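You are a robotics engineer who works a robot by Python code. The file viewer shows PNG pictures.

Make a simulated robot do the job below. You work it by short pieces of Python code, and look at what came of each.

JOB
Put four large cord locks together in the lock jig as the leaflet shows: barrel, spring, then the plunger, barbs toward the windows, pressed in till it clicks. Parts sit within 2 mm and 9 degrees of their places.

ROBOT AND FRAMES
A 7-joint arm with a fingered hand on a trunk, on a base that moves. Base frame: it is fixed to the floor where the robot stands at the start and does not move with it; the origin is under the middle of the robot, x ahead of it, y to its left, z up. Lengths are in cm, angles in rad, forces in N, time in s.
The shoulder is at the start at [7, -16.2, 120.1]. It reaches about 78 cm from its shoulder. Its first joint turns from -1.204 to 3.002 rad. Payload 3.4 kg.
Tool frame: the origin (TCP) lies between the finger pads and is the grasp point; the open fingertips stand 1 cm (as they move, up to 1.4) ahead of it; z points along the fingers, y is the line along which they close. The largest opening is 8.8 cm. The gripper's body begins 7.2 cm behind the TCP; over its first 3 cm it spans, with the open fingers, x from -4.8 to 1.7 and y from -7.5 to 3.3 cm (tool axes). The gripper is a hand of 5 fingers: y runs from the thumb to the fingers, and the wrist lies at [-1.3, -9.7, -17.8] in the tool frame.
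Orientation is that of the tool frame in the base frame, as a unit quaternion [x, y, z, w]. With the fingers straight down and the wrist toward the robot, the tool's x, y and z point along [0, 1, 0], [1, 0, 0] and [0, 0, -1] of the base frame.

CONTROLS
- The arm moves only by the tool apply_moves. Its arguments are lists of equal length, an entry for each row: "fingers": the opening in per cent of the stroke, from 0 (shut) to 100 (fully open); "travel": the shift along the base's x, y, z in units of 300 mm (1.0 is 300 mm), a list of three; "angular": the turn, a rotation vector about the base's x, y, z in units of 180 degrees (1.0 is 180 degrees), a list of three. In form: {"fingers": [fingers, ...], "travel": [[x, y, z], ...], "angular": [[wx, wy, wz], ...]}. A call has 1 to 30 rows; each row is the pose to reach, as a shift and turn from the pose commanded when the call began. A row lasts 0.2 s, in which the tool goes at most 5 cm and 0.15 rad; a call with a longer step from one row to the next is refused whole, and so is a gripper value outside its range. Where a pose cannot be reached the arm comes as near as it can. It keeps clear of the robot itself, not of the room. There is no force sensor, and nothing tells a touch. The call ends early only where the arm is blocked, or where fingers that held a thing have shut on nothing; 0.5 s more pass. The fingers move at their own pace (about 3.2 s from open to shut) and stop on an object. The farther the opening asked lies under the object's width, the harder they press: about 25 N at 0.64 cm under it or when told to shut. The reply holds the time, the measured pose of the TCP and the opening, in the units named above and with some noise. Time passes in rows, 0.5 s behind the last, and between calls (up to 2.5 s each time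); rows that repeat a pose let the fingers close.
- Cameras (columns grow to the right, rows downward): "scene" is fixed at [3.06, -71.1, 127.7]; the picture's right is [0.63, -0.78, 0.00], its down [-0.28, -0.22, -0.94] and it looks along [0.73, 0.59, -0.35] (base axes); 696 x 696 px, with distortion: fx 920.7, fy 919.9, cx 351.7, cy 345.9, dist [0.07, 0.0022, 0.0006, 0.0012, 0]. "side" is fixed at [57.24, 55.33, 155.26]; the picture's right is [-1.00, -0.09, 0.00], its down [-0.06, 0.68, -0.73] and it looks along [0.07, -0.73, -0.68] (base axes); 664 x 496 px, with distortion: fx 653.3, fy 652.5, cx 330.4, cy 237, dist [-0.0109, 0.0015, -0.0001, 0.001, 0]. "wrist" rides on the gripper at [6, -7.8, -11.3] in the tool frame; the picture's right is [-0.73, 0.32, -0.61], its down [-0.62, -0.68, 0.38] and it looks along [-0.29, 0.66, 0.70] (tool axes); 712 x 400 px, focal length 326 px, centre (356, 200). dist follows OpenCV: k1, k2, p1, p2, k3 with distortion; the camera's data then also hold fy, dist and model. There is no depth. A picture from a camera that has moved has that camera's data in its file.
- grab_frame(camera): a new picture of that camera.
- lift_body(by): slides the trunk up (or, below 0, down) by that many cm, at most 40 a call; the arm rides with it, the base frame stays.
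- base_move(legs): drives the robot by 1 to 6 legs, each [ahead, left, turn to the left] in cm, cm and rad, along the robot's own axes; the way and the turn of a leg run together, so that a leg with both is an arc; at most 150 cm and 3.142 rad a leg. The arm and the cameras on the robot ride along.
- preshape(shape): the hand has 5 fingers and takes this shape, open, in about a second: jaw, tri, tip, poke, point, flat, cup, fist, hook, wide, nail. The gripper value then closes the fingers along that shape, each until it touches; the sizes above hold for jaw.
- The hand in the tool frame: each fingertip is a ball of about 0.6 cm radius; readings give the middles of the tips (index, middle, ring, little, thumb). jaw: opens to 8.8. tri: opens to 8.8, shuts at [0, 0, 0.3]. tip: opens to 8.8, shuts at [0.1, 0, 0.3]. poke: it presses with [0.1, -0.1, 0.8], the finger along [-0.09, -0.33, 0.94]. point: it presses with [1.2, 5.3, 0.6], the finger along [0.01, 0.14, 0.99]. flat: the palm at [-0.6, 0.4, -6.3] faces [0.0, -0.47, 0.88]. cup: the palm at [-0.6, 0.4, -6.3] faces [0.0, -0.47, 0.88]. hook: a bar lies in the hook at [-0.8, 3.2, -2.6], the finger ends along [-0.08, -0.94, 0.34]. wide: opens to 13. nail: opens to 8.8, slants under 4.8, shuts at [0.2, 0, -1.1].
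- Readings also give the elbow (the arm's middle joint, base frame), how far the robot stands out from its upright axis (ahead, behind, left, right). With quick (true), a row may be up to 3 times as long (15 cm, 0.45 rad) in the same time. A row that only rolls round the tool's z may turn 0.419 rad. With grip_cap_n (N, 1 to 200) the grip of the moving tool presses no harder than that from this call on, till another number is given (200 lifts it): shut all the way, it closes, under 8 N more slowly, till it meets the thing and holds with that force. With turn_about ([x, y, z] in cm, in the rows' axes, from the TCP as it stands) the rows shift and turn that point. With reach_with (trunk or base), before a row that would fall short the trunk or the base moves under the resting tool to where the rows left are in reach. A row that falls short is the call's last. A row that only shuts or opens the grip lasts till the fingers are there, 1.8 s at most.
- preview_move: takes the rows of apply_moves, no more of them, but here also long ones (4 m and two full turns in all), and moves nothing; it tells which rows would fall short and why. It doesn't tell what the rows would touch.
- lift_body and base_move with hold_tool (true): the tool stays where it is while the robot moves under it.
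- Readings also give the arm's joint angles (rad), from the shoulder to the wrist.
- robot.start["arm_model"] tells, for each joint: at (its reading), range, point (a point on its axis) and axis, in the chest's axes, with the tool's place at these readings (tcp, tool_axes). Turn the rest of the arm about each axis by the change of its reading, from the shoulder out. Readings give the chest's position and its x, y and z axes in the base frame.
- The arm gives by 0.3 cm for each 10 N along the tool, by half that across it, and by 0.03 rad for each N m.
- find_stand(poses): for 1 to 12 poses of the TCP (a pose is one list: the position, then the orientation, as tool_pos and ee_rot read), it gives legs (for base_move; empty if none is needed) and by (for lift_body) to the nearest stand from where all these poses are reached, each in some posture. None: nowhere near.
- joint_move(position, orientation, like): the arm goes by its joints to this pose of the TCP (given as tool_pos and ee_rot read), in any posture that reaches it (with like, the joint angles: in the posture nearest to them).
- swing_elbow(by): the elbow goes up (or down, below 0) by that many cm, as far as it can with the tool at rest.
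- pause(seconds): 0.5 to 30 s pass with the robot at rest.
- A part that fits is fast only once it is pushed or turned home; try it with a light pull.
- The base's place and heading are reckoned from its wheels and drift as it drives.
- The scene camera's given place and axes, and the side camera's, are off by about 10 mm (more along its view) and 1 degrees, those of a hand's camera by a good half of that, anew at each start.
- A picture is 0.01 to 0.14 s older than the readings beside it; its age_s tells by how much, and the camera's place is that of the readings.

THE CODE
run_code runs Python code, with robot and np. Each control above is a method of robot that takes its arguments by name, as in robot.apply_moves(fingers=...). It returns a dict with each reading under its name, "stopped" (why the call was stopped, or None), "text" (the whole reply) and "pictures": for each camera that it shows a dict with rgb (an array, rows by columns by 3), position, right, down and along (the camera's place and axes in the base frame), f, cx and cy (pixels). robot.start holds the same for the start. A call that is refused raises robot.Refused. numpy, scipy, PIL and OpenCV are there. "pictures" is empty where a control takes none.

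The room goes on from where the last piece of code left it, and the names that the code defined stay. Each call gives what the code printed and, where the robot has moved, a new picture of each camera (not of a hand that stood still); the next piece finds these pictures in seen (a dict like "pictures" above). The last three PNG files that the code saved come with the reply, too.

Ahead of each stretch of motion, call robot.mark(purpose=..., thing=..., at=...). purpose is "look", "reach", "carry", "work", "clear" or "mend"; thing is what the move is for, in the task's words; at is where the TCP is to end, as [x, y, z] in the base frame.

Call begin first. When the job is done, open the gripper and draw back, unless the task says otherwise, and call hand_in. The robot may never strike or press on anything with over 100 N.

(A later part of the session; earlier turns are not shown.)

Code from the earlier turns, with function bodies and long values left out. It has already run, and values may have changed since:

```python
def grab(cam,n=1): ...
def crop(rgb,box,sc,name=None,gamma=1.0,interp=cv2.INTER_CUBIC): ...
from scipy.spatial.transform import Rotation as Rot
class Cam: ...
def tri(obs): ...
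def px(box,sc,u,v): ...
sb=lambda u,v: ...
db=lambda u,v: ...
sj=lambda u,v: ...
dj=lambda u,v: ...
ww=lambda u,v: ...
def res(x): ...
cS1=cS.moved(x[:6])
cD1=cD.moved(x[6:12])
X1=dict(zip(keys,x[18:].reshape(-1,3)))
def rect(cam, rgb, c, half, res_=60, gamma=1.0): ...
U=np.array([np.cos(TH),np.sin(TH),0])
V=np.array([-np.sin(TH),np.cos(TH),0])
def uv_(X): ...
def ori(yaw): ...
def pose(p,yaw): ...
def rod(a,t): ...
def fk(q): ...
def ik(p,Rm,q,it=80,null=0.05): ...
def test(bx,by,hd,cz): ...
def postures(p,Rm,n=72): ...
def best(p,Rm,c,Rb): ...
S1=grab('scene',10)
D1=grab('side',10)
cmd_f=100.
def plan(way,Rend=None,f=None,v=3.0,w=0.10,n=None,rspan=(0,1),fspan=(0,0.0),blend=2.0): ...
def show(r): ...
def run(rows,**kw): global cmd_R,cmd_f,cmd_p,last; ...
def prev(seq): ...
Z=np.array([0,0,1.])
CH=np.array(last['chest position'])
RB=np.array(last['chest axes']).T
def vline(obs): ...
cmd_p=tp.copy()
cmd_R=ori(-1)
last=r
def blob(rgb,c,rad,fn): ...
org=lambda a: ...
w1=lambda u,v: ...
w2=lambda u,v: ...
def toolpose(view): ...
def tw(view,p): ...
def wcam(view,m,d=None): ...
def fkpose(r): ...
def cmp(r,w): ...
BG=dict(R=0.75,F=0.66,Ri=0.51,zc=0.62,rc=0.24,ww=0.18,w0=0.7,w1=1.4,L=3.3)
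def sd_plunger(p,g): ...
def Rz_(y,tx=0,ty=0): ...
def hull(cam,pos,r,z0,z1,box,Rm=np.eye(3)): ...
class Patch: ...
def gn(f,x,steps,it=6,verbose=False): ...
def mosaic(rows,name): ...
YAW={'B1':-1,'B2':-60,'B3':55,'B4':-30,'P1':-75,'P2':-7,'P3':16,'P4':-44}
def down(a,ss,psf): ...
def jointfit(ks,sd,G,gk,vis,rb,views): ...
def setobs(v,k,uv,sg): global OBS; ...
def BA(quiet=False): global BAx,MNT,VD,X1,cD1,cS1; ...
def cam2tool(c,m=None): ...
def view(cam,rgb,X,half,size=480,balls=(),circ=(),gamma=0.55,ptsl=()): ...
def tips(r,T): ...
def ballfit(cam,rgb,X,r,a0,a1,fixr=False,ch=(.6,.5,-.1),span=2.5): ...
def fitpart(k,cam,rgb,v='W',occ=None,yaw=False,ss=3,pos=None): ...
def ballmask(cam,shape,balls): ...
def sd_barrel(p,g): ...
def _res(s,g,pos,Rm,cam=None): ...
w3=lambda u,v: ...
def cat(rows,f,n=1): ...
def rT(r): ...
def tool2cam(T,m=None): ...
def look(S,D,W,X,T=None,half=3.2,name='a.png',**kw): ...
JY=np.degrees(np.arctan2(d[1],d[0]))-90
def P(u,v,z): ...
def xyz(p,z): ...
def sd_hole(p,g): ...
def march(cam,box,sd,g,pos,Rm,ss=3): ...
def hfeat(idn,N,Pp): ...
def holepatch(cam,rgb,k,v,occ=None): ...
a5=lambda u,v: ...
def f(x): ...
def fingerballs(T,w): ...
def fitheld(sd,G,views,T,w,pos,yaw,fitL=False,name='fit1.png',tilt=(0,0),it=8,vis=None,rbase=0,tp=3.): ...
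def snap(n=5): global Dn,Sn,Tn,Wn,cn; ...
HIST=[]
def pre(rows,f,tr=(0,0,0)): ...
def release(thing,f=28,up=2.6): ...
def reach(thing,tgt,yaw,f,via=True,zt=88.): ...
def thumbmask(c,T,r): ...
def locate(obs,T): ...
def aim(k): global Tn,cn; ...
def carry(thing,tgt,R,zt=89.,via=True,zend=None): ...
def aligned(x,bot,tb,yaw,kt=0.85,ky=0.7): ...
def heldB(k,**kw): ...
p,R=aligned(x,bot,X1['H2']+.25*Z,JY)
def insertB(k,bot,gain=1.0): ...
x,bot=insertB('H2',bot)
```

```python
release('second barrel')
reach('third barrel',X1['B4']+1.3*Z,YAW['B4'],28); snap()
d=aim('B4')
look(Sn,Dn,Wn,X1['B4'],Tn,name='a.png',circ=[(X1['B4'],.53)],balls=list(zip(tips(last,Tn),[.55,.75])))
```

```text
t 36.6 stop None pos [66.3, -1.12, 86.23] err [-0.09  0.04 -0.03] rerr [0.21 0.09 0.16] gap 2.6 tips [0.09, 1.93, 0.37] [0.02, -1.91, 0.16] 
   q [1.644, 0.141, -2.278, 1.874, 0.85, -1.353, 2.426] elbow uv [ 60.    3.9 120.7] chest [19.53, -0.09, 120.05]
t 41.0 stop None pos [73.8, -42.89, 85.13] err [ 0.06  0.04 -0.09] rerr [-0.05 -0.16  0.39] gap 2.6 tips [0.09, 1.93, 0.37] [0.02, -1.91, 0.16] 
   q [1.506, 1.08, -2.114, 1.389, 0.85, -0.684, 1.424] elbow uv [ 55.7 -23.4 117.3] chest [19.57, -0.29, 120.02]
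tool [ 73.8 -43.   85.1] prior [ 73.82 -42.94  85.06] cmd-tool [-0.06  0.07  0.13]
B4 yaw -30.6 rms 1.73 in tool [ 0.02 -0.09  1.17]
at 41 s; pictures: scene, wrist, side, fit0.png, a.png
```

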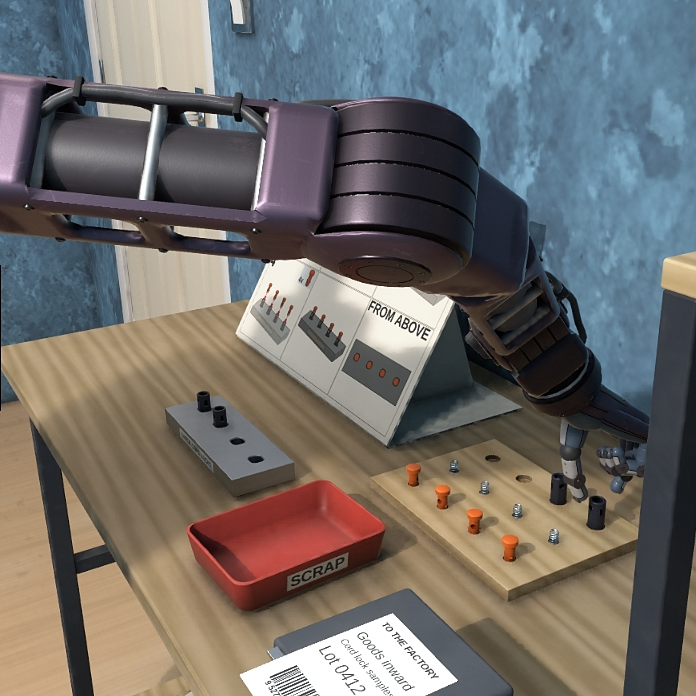

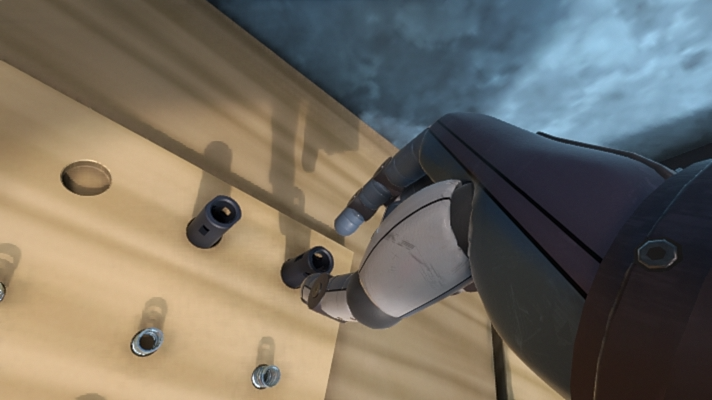

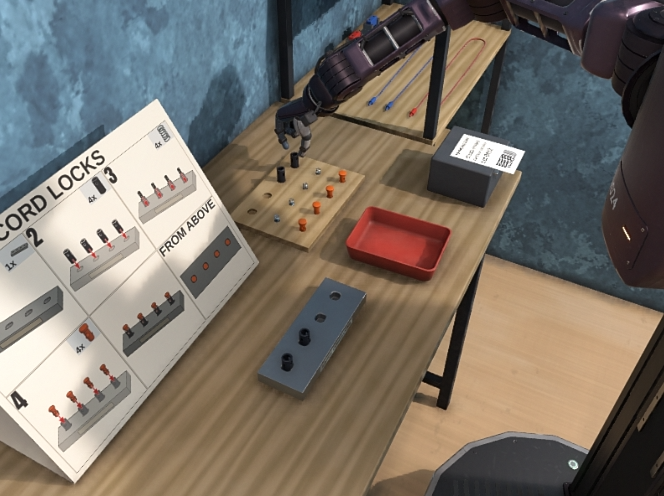

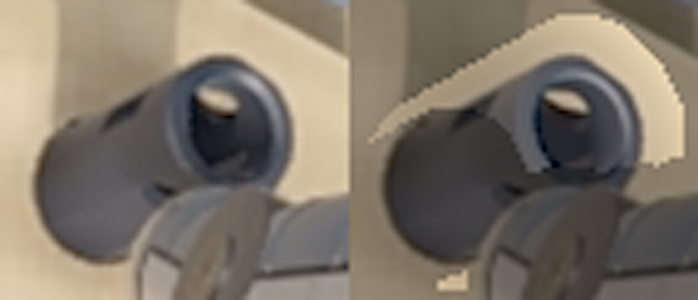

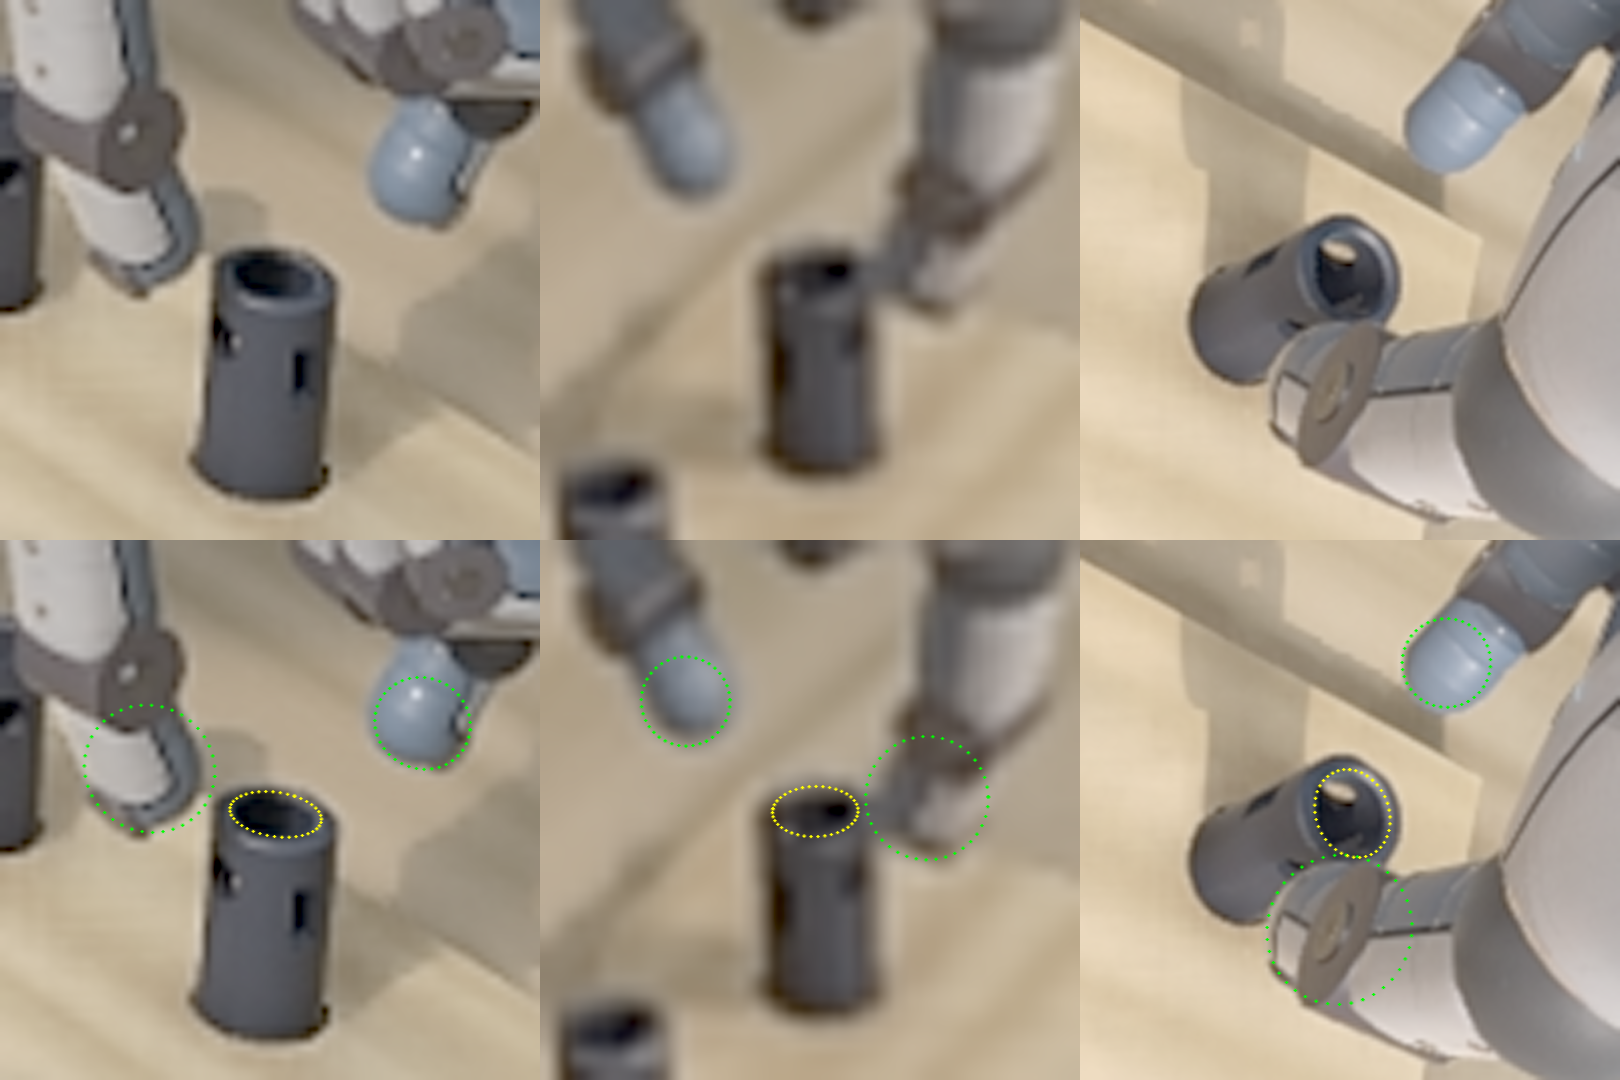

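```python
def grip(k,intool,f0,cap,gain=0.6):
    tgt=X1[k]-cmd_R.apply(intool)+gain*(cmd_p-Tn[0])
    run(cat(plan([tgt],None,f0,v=0.7),0),grip_cap_n=cap); snap(3)
    look(Sn,Dn,Wn,X1[k]-.6*Z,Tn,name='a.png')
grip('B4',[.04,.05,-.42],24,8)
```

```text
t 43.2 stop None pos [73.66, -42.91, 83.53] err [ 0.02 -0.02 -0.05] rerr [-0.05 -0.16  0.19] gap 0.81 tips [0.04, 1.0, 0.45] [0.02, -1.07, 0.23] 
   q [1.459, 1.061, -2.107, 1.361, 0.819, -0.658, 1.461] elbow uv [ 56.1 -23.  116.6] chest [19.57, -0.29, 120.02]
at 43 s; pictures: scene, wrist, side, a.png
```

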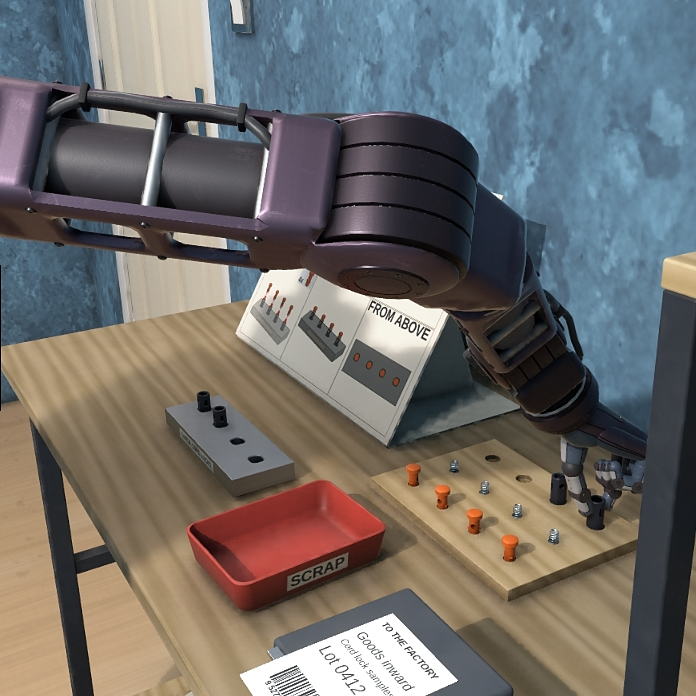

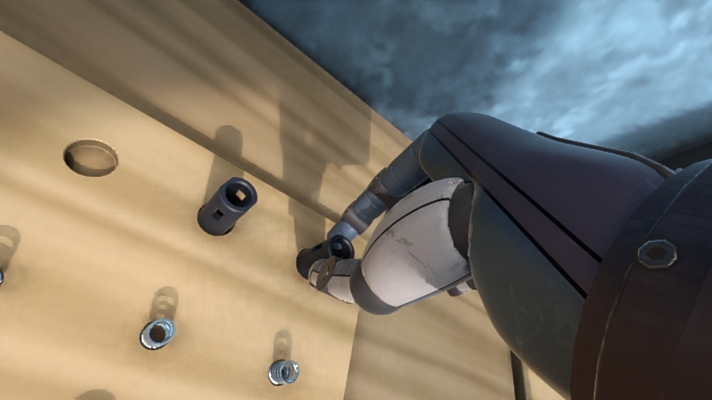

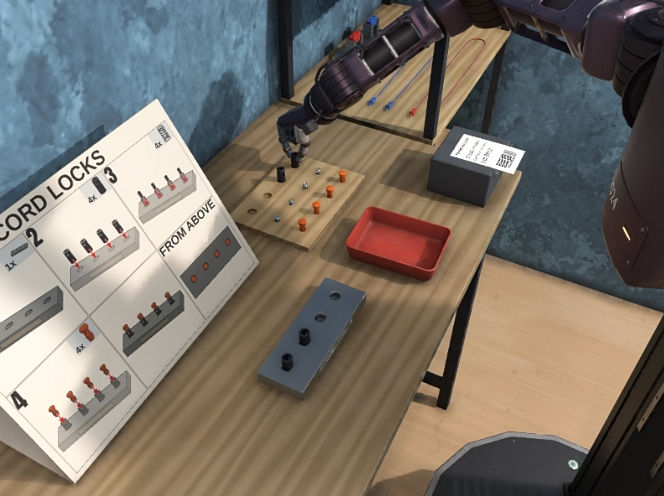

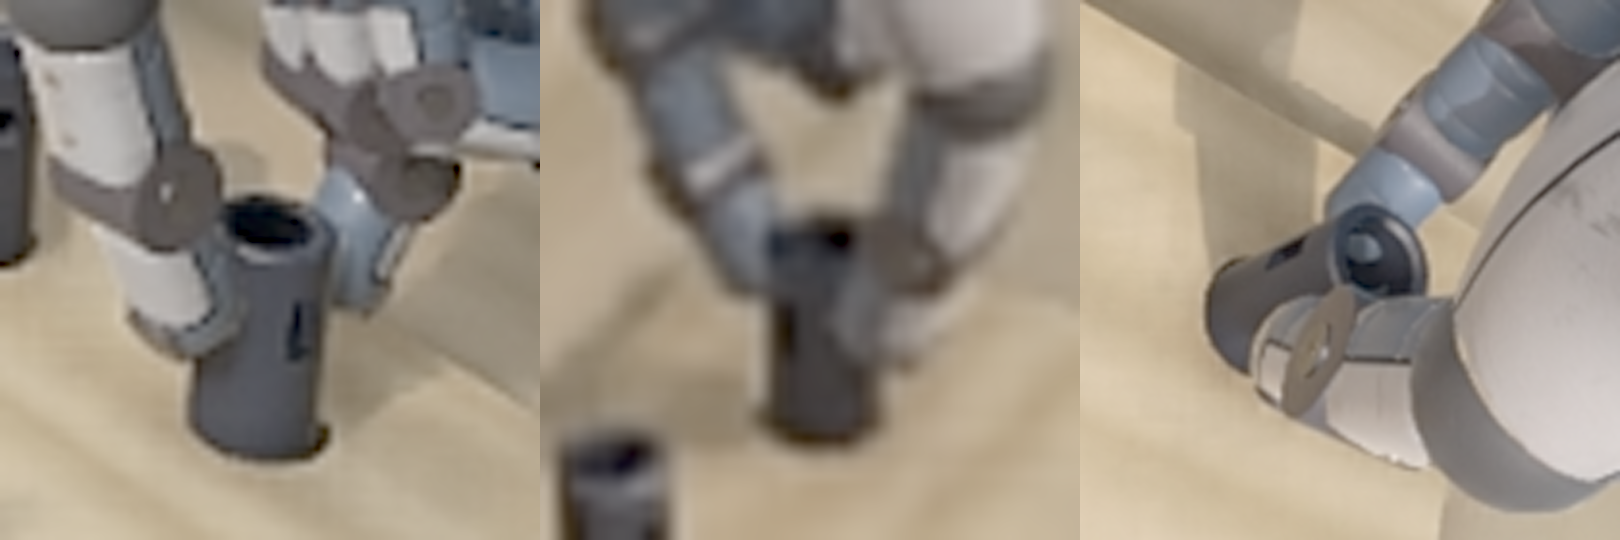

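```python
def soft(rows,steps=(.25,.1,.03)):
    for s in steps:
        rows['fingers'].append(rows['fingers'][-1]); rows['angular'].append(rows['angular'][-1]); rows['travel'].append((np.array(rows['travel'][-1])-s*Z/30).tolist())
    return rows
def carry(thing,tgt,R,zt=89.,via=True,zend=None):
    rows=soft(pre(plan([xyz(cmd_p,zt)]+([P(71,7,zt+.3)] if via else [])+[xyz(tgt,zend or zt-.5),tgt+.38*Z],R,None,v=3.2,w=.13,rspan=(0.1,0.88),blend=2.5),cmd_f,(0,0,.35)))
    t=robot.preview_move(**rows)['text']
    if not t.startswith('every'): print(t); return
    robot.mark(purpose='carry',thing=thing,at=tgt.round(1).tolist())
    return run(rows)
def reach(thing,tgt,yaw,f,via=True,zt=88.,R=None):
    rows=soft(plan(([xyz(cmd_p,max(zt,cmd_p[2]+.5))-1.5*V]+([P(71,7,zt+.5)] if via else []))+[xyz(tgt,zt-.5),tgt+.3*Z],R or ori(yaw),f,v=3.2,w=.13,rspan=(0.05,0.85),blend=2.0),(.23,.07))
    t=robot.preview_move(**rows)['text']
    if not t.startswith('every'): print(t); return
    robot.mark(purpose='reach',thing=thing,at=tgt.round(1).tolist())
    return run(rows)
carry('third barrel',xyz(X1['H3']+[-.08,-.05,0],85.45),ori(JY),via=False); snap()
x,bot=heldB('H3')
look(Sn,Dn,Wn,X1['H3']+1.5*Z,Tn,name='a.png')
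```

```text
t 48.3 stop None pos [64.73, -5.68, 85.5] err [0.01 0.06 0.05] rerr [ 0.25  0.03 -0.15] gap 0.75 tips [0.04, 1.0, 0.45] [0.02, -1.13, 0.31] 
   q [1.635, 0.297, -2.32, 2.004, 0.738, -1.326, 2.423] elbow uv [ 61.2  -0.8 120.3] chest [19.46, -0.2, 120.36]
top [64.72 -5.65 85.86] yaw,tilt [-18.9  -0.2   1.8] L 3.17 bot [64.62 -5.66 82.69] rms 1.08
  in tool: top [ 0.04 -0.01 -0.32] bot [-0.02 -0.1   2.85]
bot-hole [-0.17  0.04  0.48]
at 48 s; pictures: scene, wrist, side, fit1.png, a.png
```

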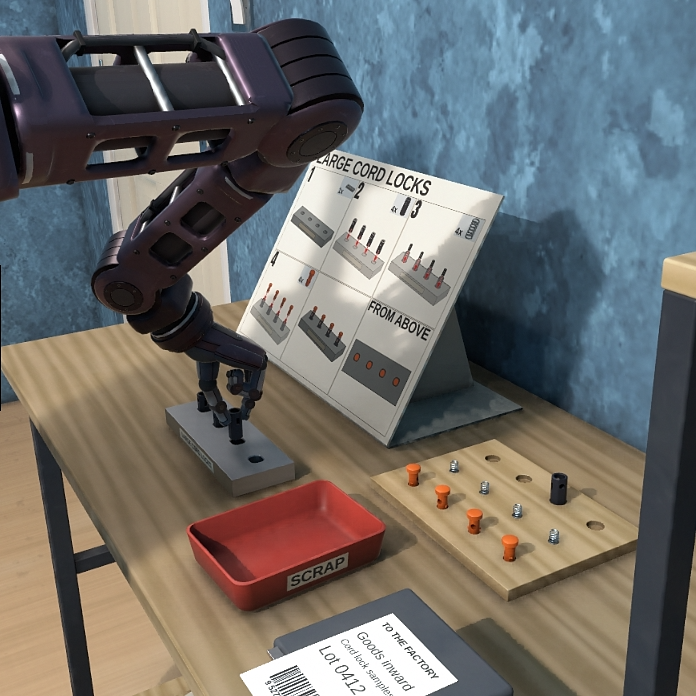

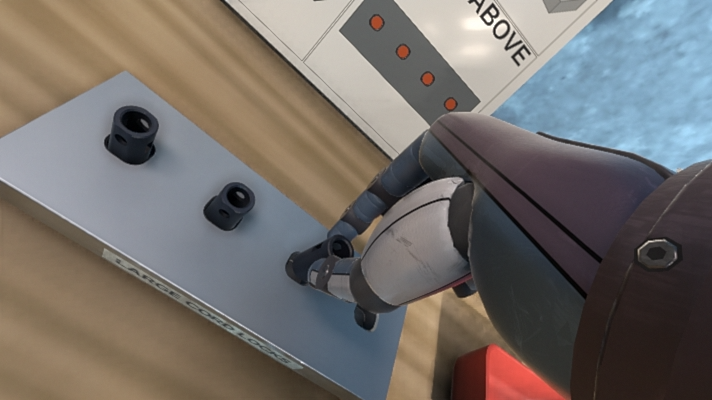

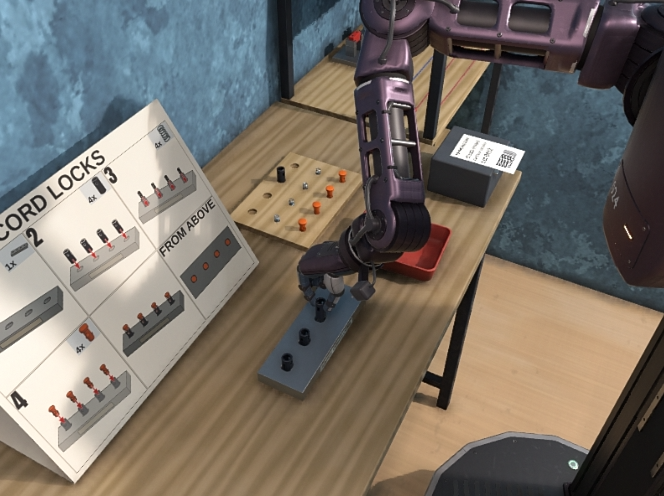

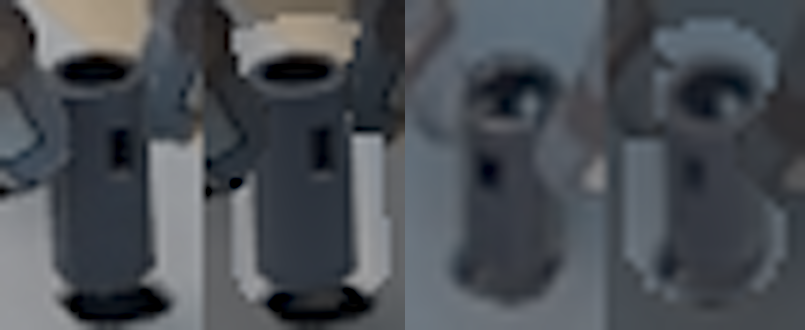

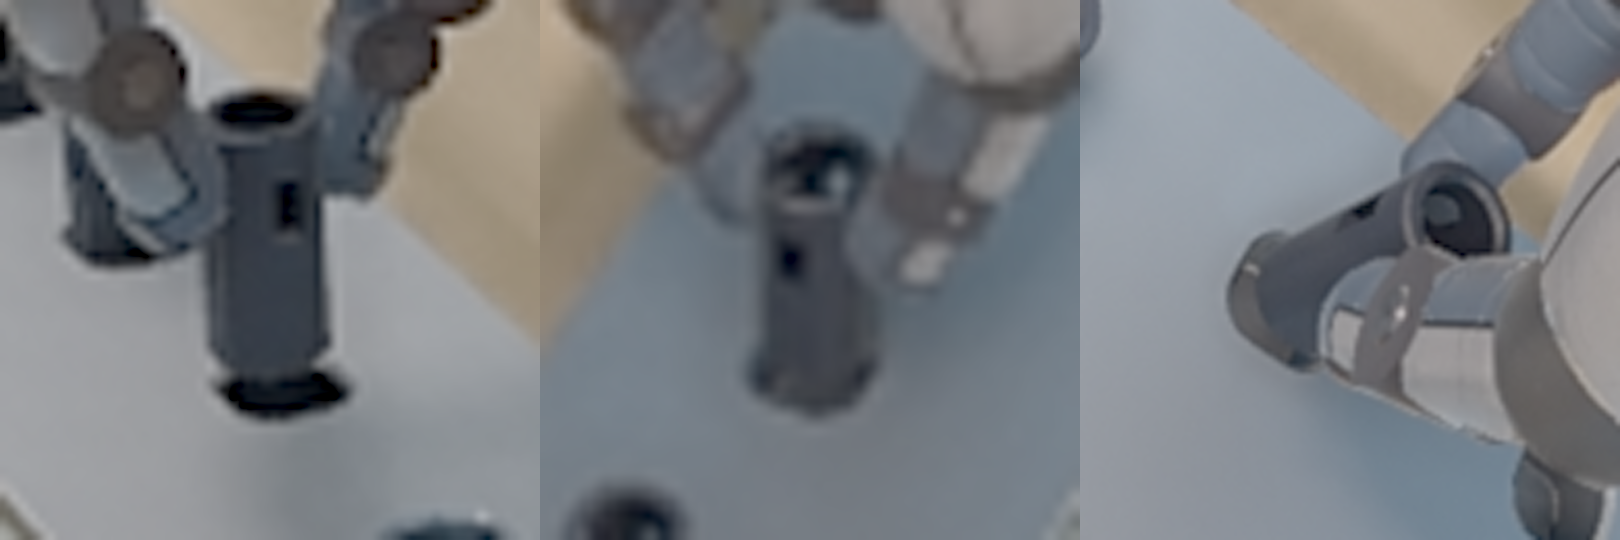

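```python
p,R=aligned(x,bot,X1['H3']+.2*Z,JY,kt=.7,ky=.5)
run(plan([p],R,v=.3)); snap(4); x,bot=heldB('H3')
if np.linalg.norm((bot-X1['H3'])[:2])<.2: x,bot=insertB('H3',bot,.8)
```

```text
t 48.9 stop None pos [64.82, -5.95, 85.22] err [-0.01 -0.16  0.05] rerr [ 0.01  0.24 -0.03] gap 0.75 tips [0.04, 1.0, 0.45] [0.02, -1.13, 0.31] 
   q [1.62, 0.293, -2.318, 1.995, 0.726, -1.347, 2.445] elbow uv [ 61.3  -0.7 120. ] chest [19.46, -0.19, 120.36]
top [64.89 -5.82 85.6 ] yaw,tilt [-21.2   1.5  -0.7] L 3.17 bot [64.93 -5.73 82.43] rms 1.04
  in tool: top [ 0.1  -0.   -0.38] bot [ 0.16 -0.05  2.79]
bot-hole [ 0.13 -0.04  0.22]
t 50.4 stop None pos [64.7, -5.69, 83.88] err [-0.02  0.06  0.08] rerr [ 0.01  0.24 -0.03] gap 0.75 tips [0.04, 1.0, 0.45] [0.02, -1.13, 0.31] 
   q [1.583, 0.286, -2.325, 1.97, 0.696, -1.347, 2.457] elbow uv [ 61.1  -0.4 118.8] chest [19.46, -0.18, 120.36]
top [64.7  -5.77 84.3 ] yaw,tilt [-19.8   1.   -1.1] L 3.17 bot [64.76 -5.72 81.13] rms 1.03
  in tool: top [-0.02  0.03 -0.42] bot [0.03 0.01 2.75]
bot-hole [-0.04 -0.02 -1.07]
at 50 s; pictures: scene, wrist, side, fit1.png, a.png
```

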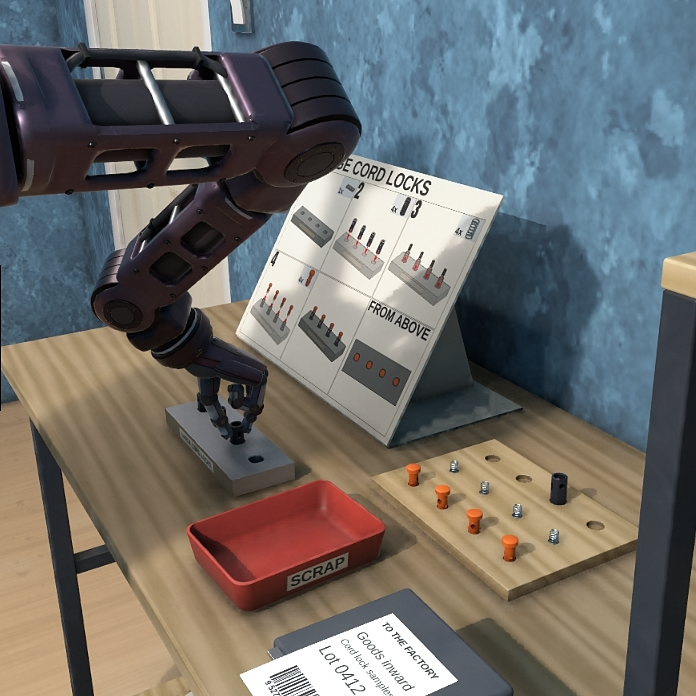

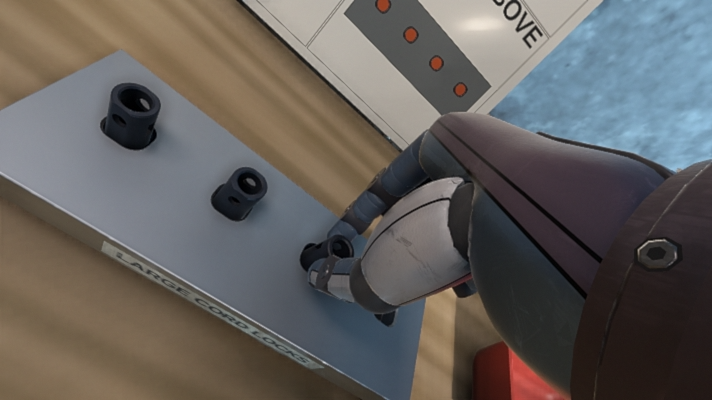

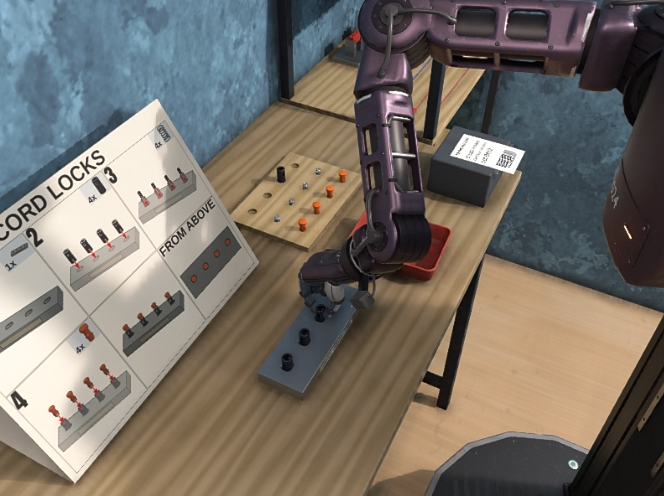

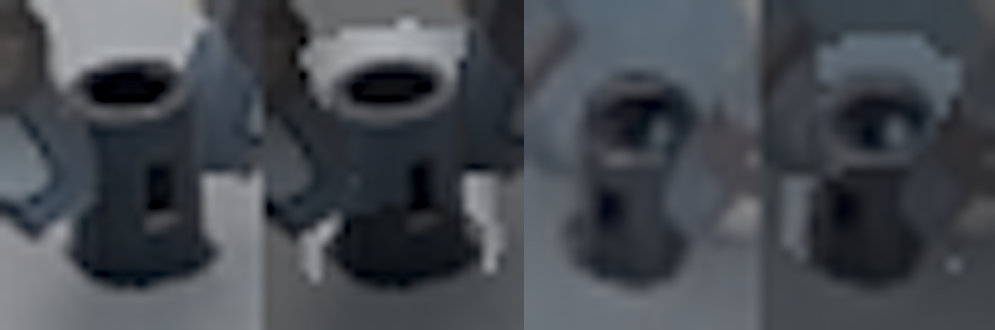

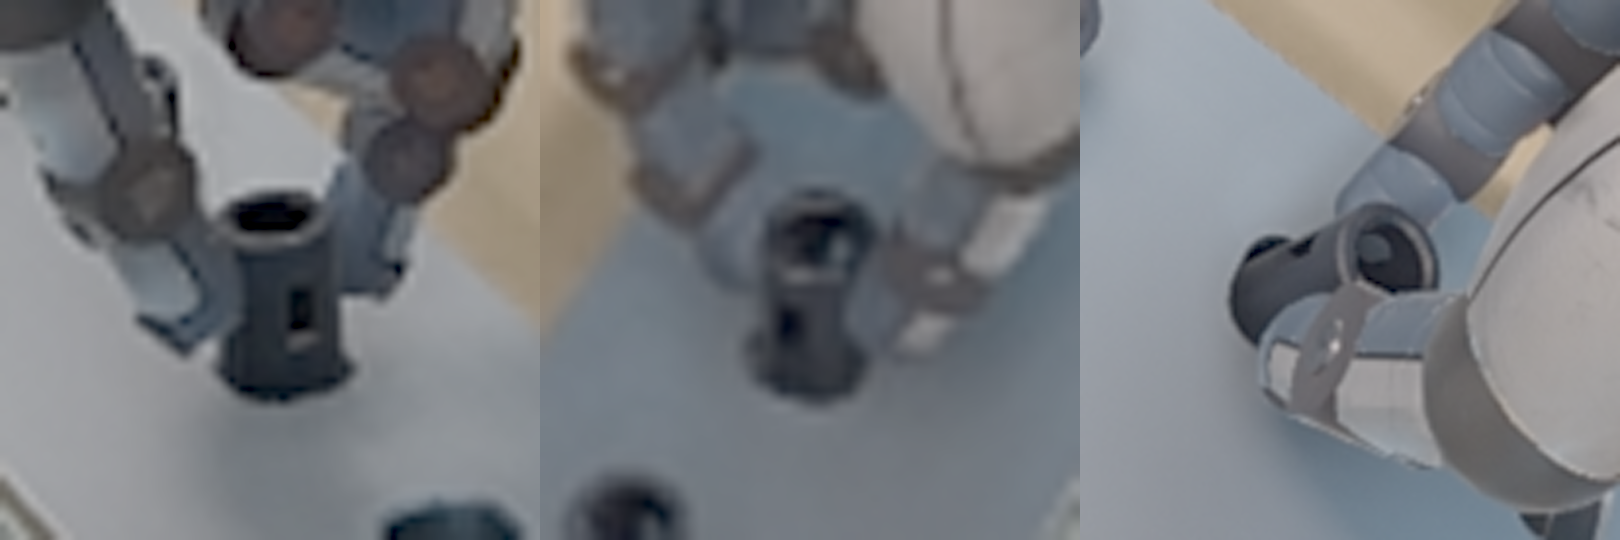

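```python
release('third barrel')
r=reach('fourth barrel',X1['B3']+1.3*Z,YAW['B3'],28,via=False,zt=87.5)
if r:
    snap(); d=aim('B3')
    look(Sn,Dn,Wn,X1['B3'],Tn,name='a.png',circ=[(X1['B3'],.53)],balls=list(zip(tips(last,Tn),[.55,.75])))
```

```text
t 52.5 stop None pos [64.64, -5.81, 86.51] err [-0.08 -0.06  0.11] rerr [-0.02  0.08 -0.03] gap 2.19 tips [-0.05, 1.7, 0.42] [0.01, -1.91, 0.3] 
   q [1.667, 0.298, -2.311, 2.037, 0.757, -1.358, 2.447] elbow uv [ 61.4  -1.  120.6] chest [19.53, -0.22, 119.87]
t 57.1 stop None pos [75.66, -38.23, 85.11] err [ 0.1   0.05 -0.12] rerr [0.25 0.03 0.14] gap 2.19 tips [-0.05, 1.7, 0.42] [0.01, -1.91, 0.3] 
   q [1.248, 0.888, -1.705, 0.695, 2.443, -0.944, -1.41] elbow uv [ 57.6 -18.4 112.9] chest [19.45, -0.31, 120.03]
tool [ 75.68 -38.27  85.19] prior [ 75.64 -38.26  85.16] cmd-tool [-0.12 -0.01  0.05]
B3 yaw 49.6 rms 1.33 in tool [ 0.08 -0.09  1.25]
at 57 s; pictures: scene, wrist, side, fit0.png, a.png
```

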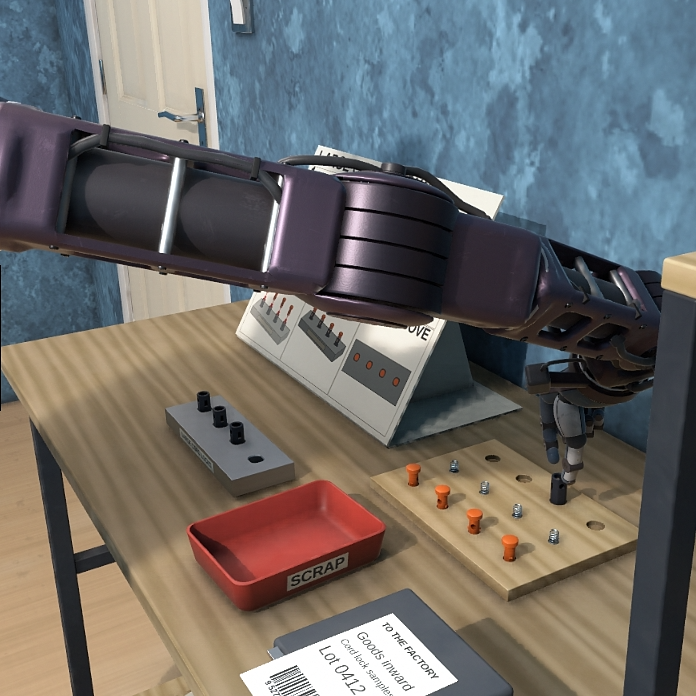

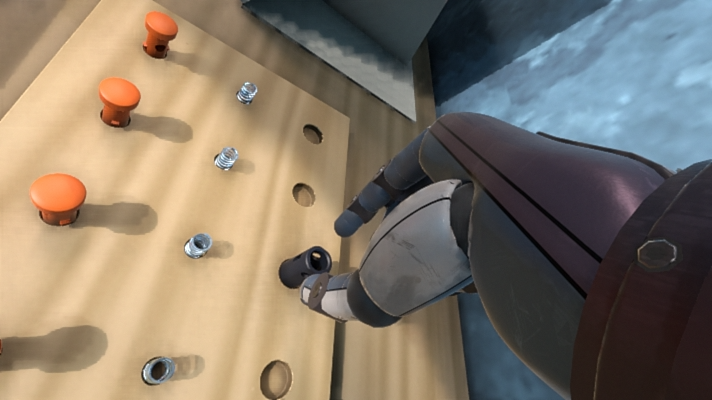

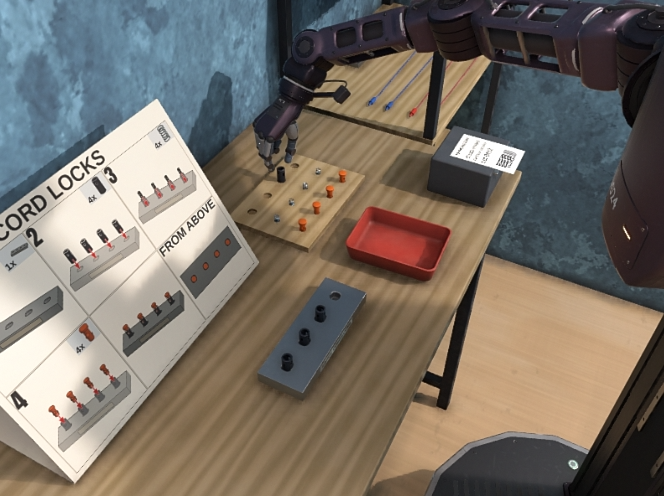

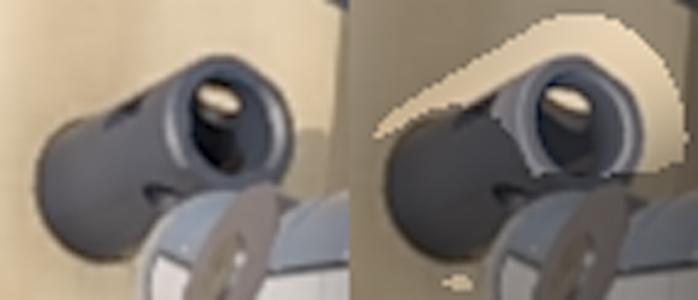

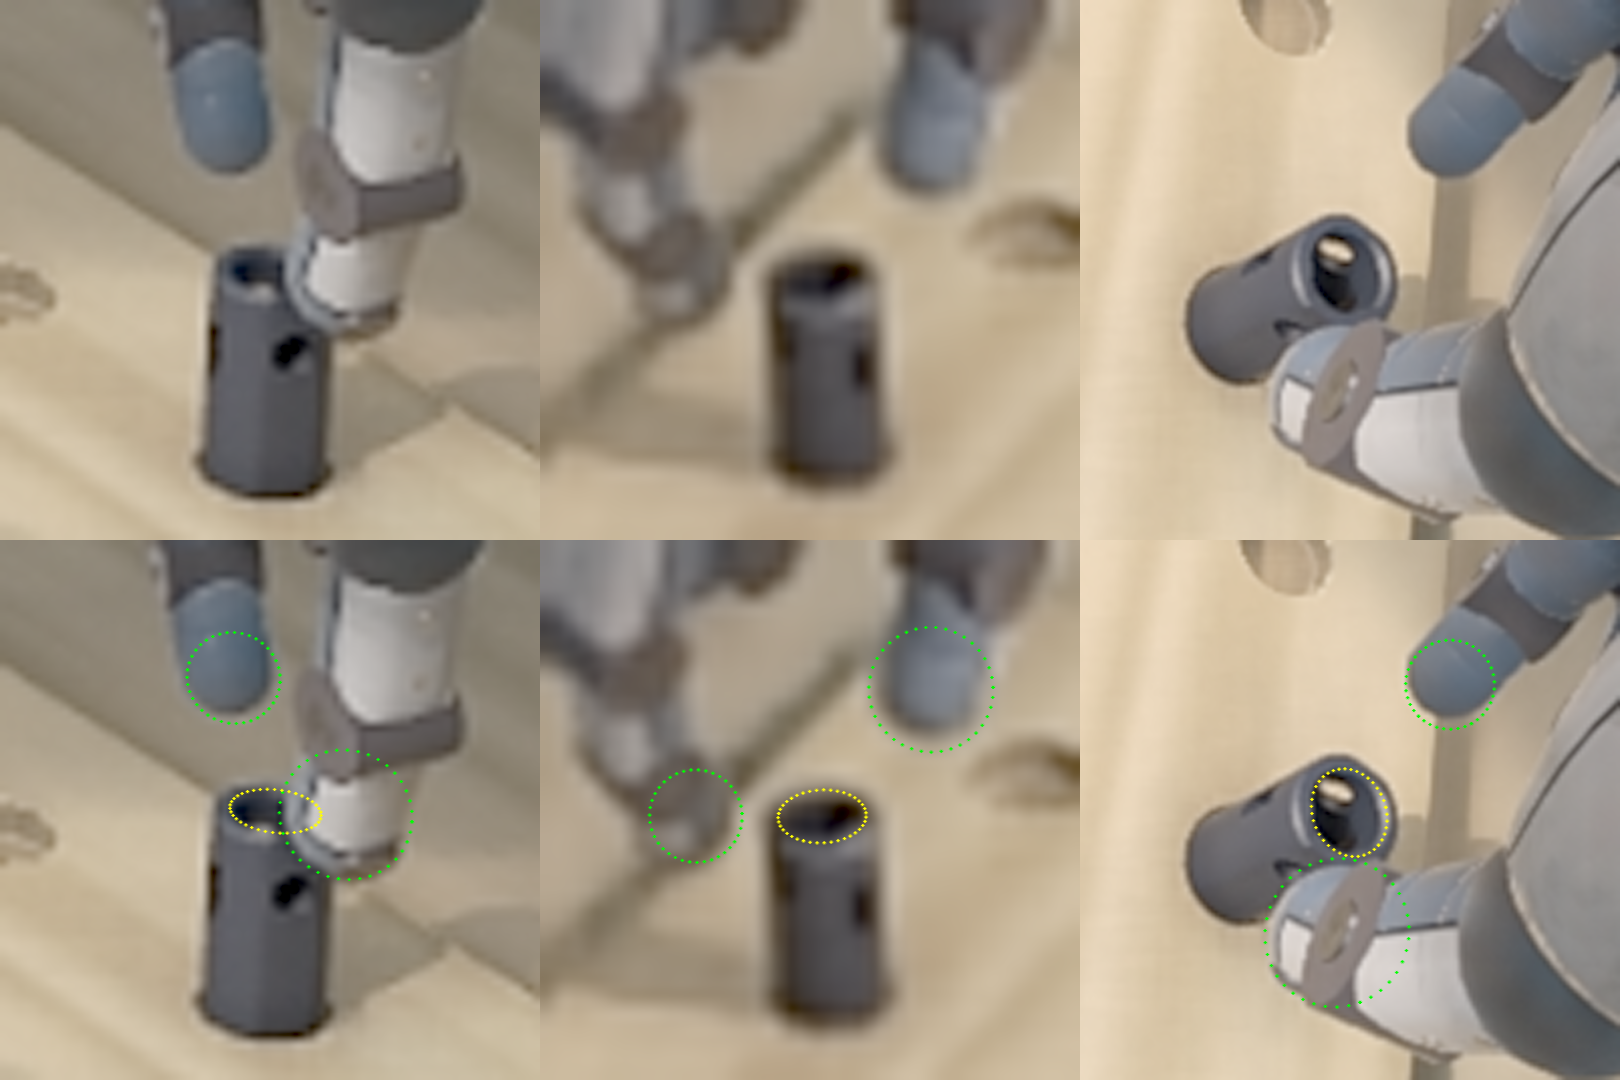

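```python
iB3=len(HIST)-1; TB3=Tn
grip('B3',[.04,.05,-.42],24,8)
rows=soft(pre(plan([xyz(cmd_p,88.3),xyz(X1['H4'],88),xyz(X1['H4'],85.8)],ori(JY),None,v=3.2,w=.13,rspan=(0.1,0.88),blend=2.5),cmd_f,(0,0,.35)))
print(len(rows['fingers']),robot.preview_move(**rows)['text'])
```

```text
t 59.6 stop None pos [75.61, -38.36, 83.51] err [ 0.13 -0.01 -0.03] rerr [0.15 0.07 0.14] gap 0.66 tips [0.11, 0.79, 0.5] [0.03, -1.34, 0.34] 
   q [1.199, 0.857, -1.674, 0.63, 2.461, -0.951, -1.459] elbow uv [ 57.8 -18.  111.3] chest [19.46, -0.3, 120.03]
21 every row is in reach
fingertips at the last pose, as now bent (base frame): [[63.8, -10.4, 85.0], [62.5, -10.7, 89.9], [61.6, -11.8, 90.5], [61.3, -12.7, 91.0], [61.8, -9.7, 85.1]]
at 60 s; pictures: scene, wrist, side, a.png
```

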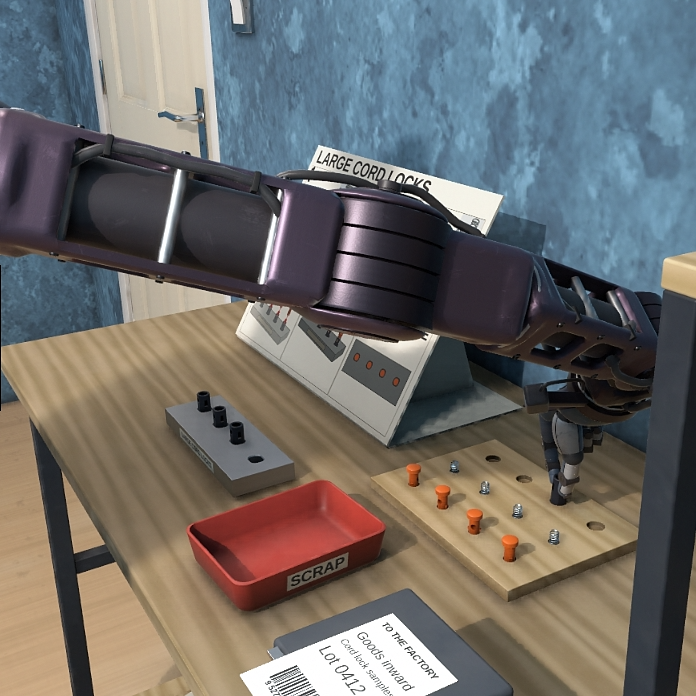

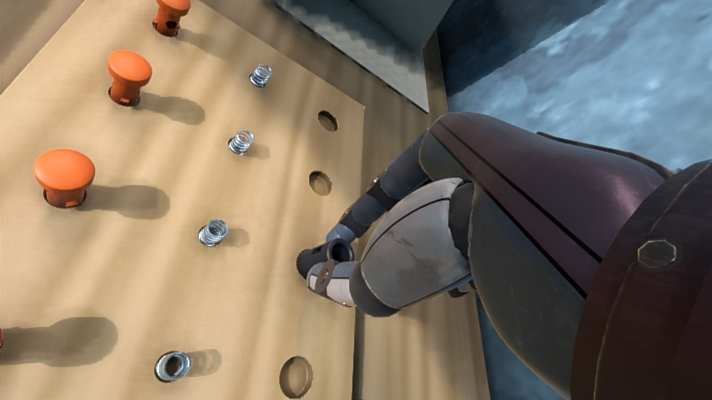

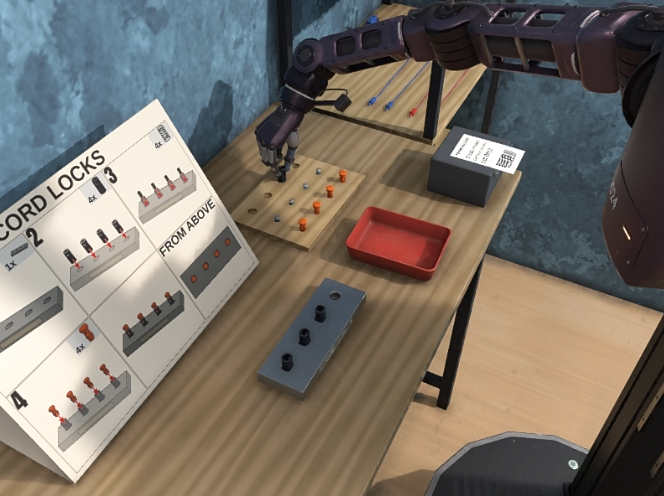

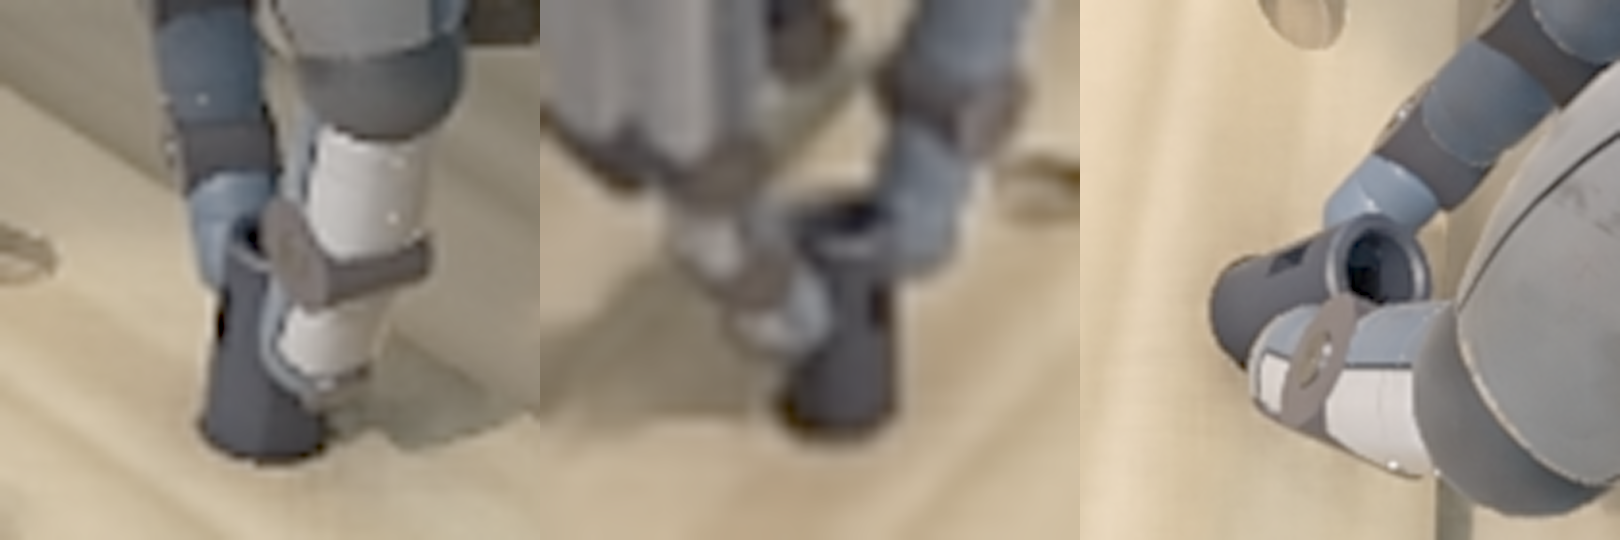

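```python
carry('fourth barrel',xyz(X1['H4']+[-.03,-.05,0],85.7),ori(JY),via=False,zt=88.5); snap()
x,bot=heldB('H4',tp=8)
look(Sn,Dn,Wn,X1['H4']+1.7*Z,Tn,name='a.png')
```

```text
t 63.9 stop None pos [63.21, -10.3, 85.82] err [ 0.2  -0.08  0.12] rerr [0.41 0.   0.01] gap 0.67 tips [0.11, 0.79, 0.5] [0.04, -1.24, 0.26] 
   q [1.611, 0.497, -2.29, 2.138, 0.63, -1.381, 2.351] elbow uv [ 61.5  -7.  119.2] chest [19.51, -0.26, 119.94]
top [ 62.97 -10.22  86.23] yaw,tilt [-19.9   1.4  -1.9] L 3.17 bot [ 63.07 -10.14  83.07] rms 1.06
  in tool: top [-0.05 -0.21 -0.42] bot [ 0.04 -0.13  2.74]
bot-hole [0.03 0.02 0.86]
at 64 s; pictures: scene, wrist, side, fit1.png, a.png
```

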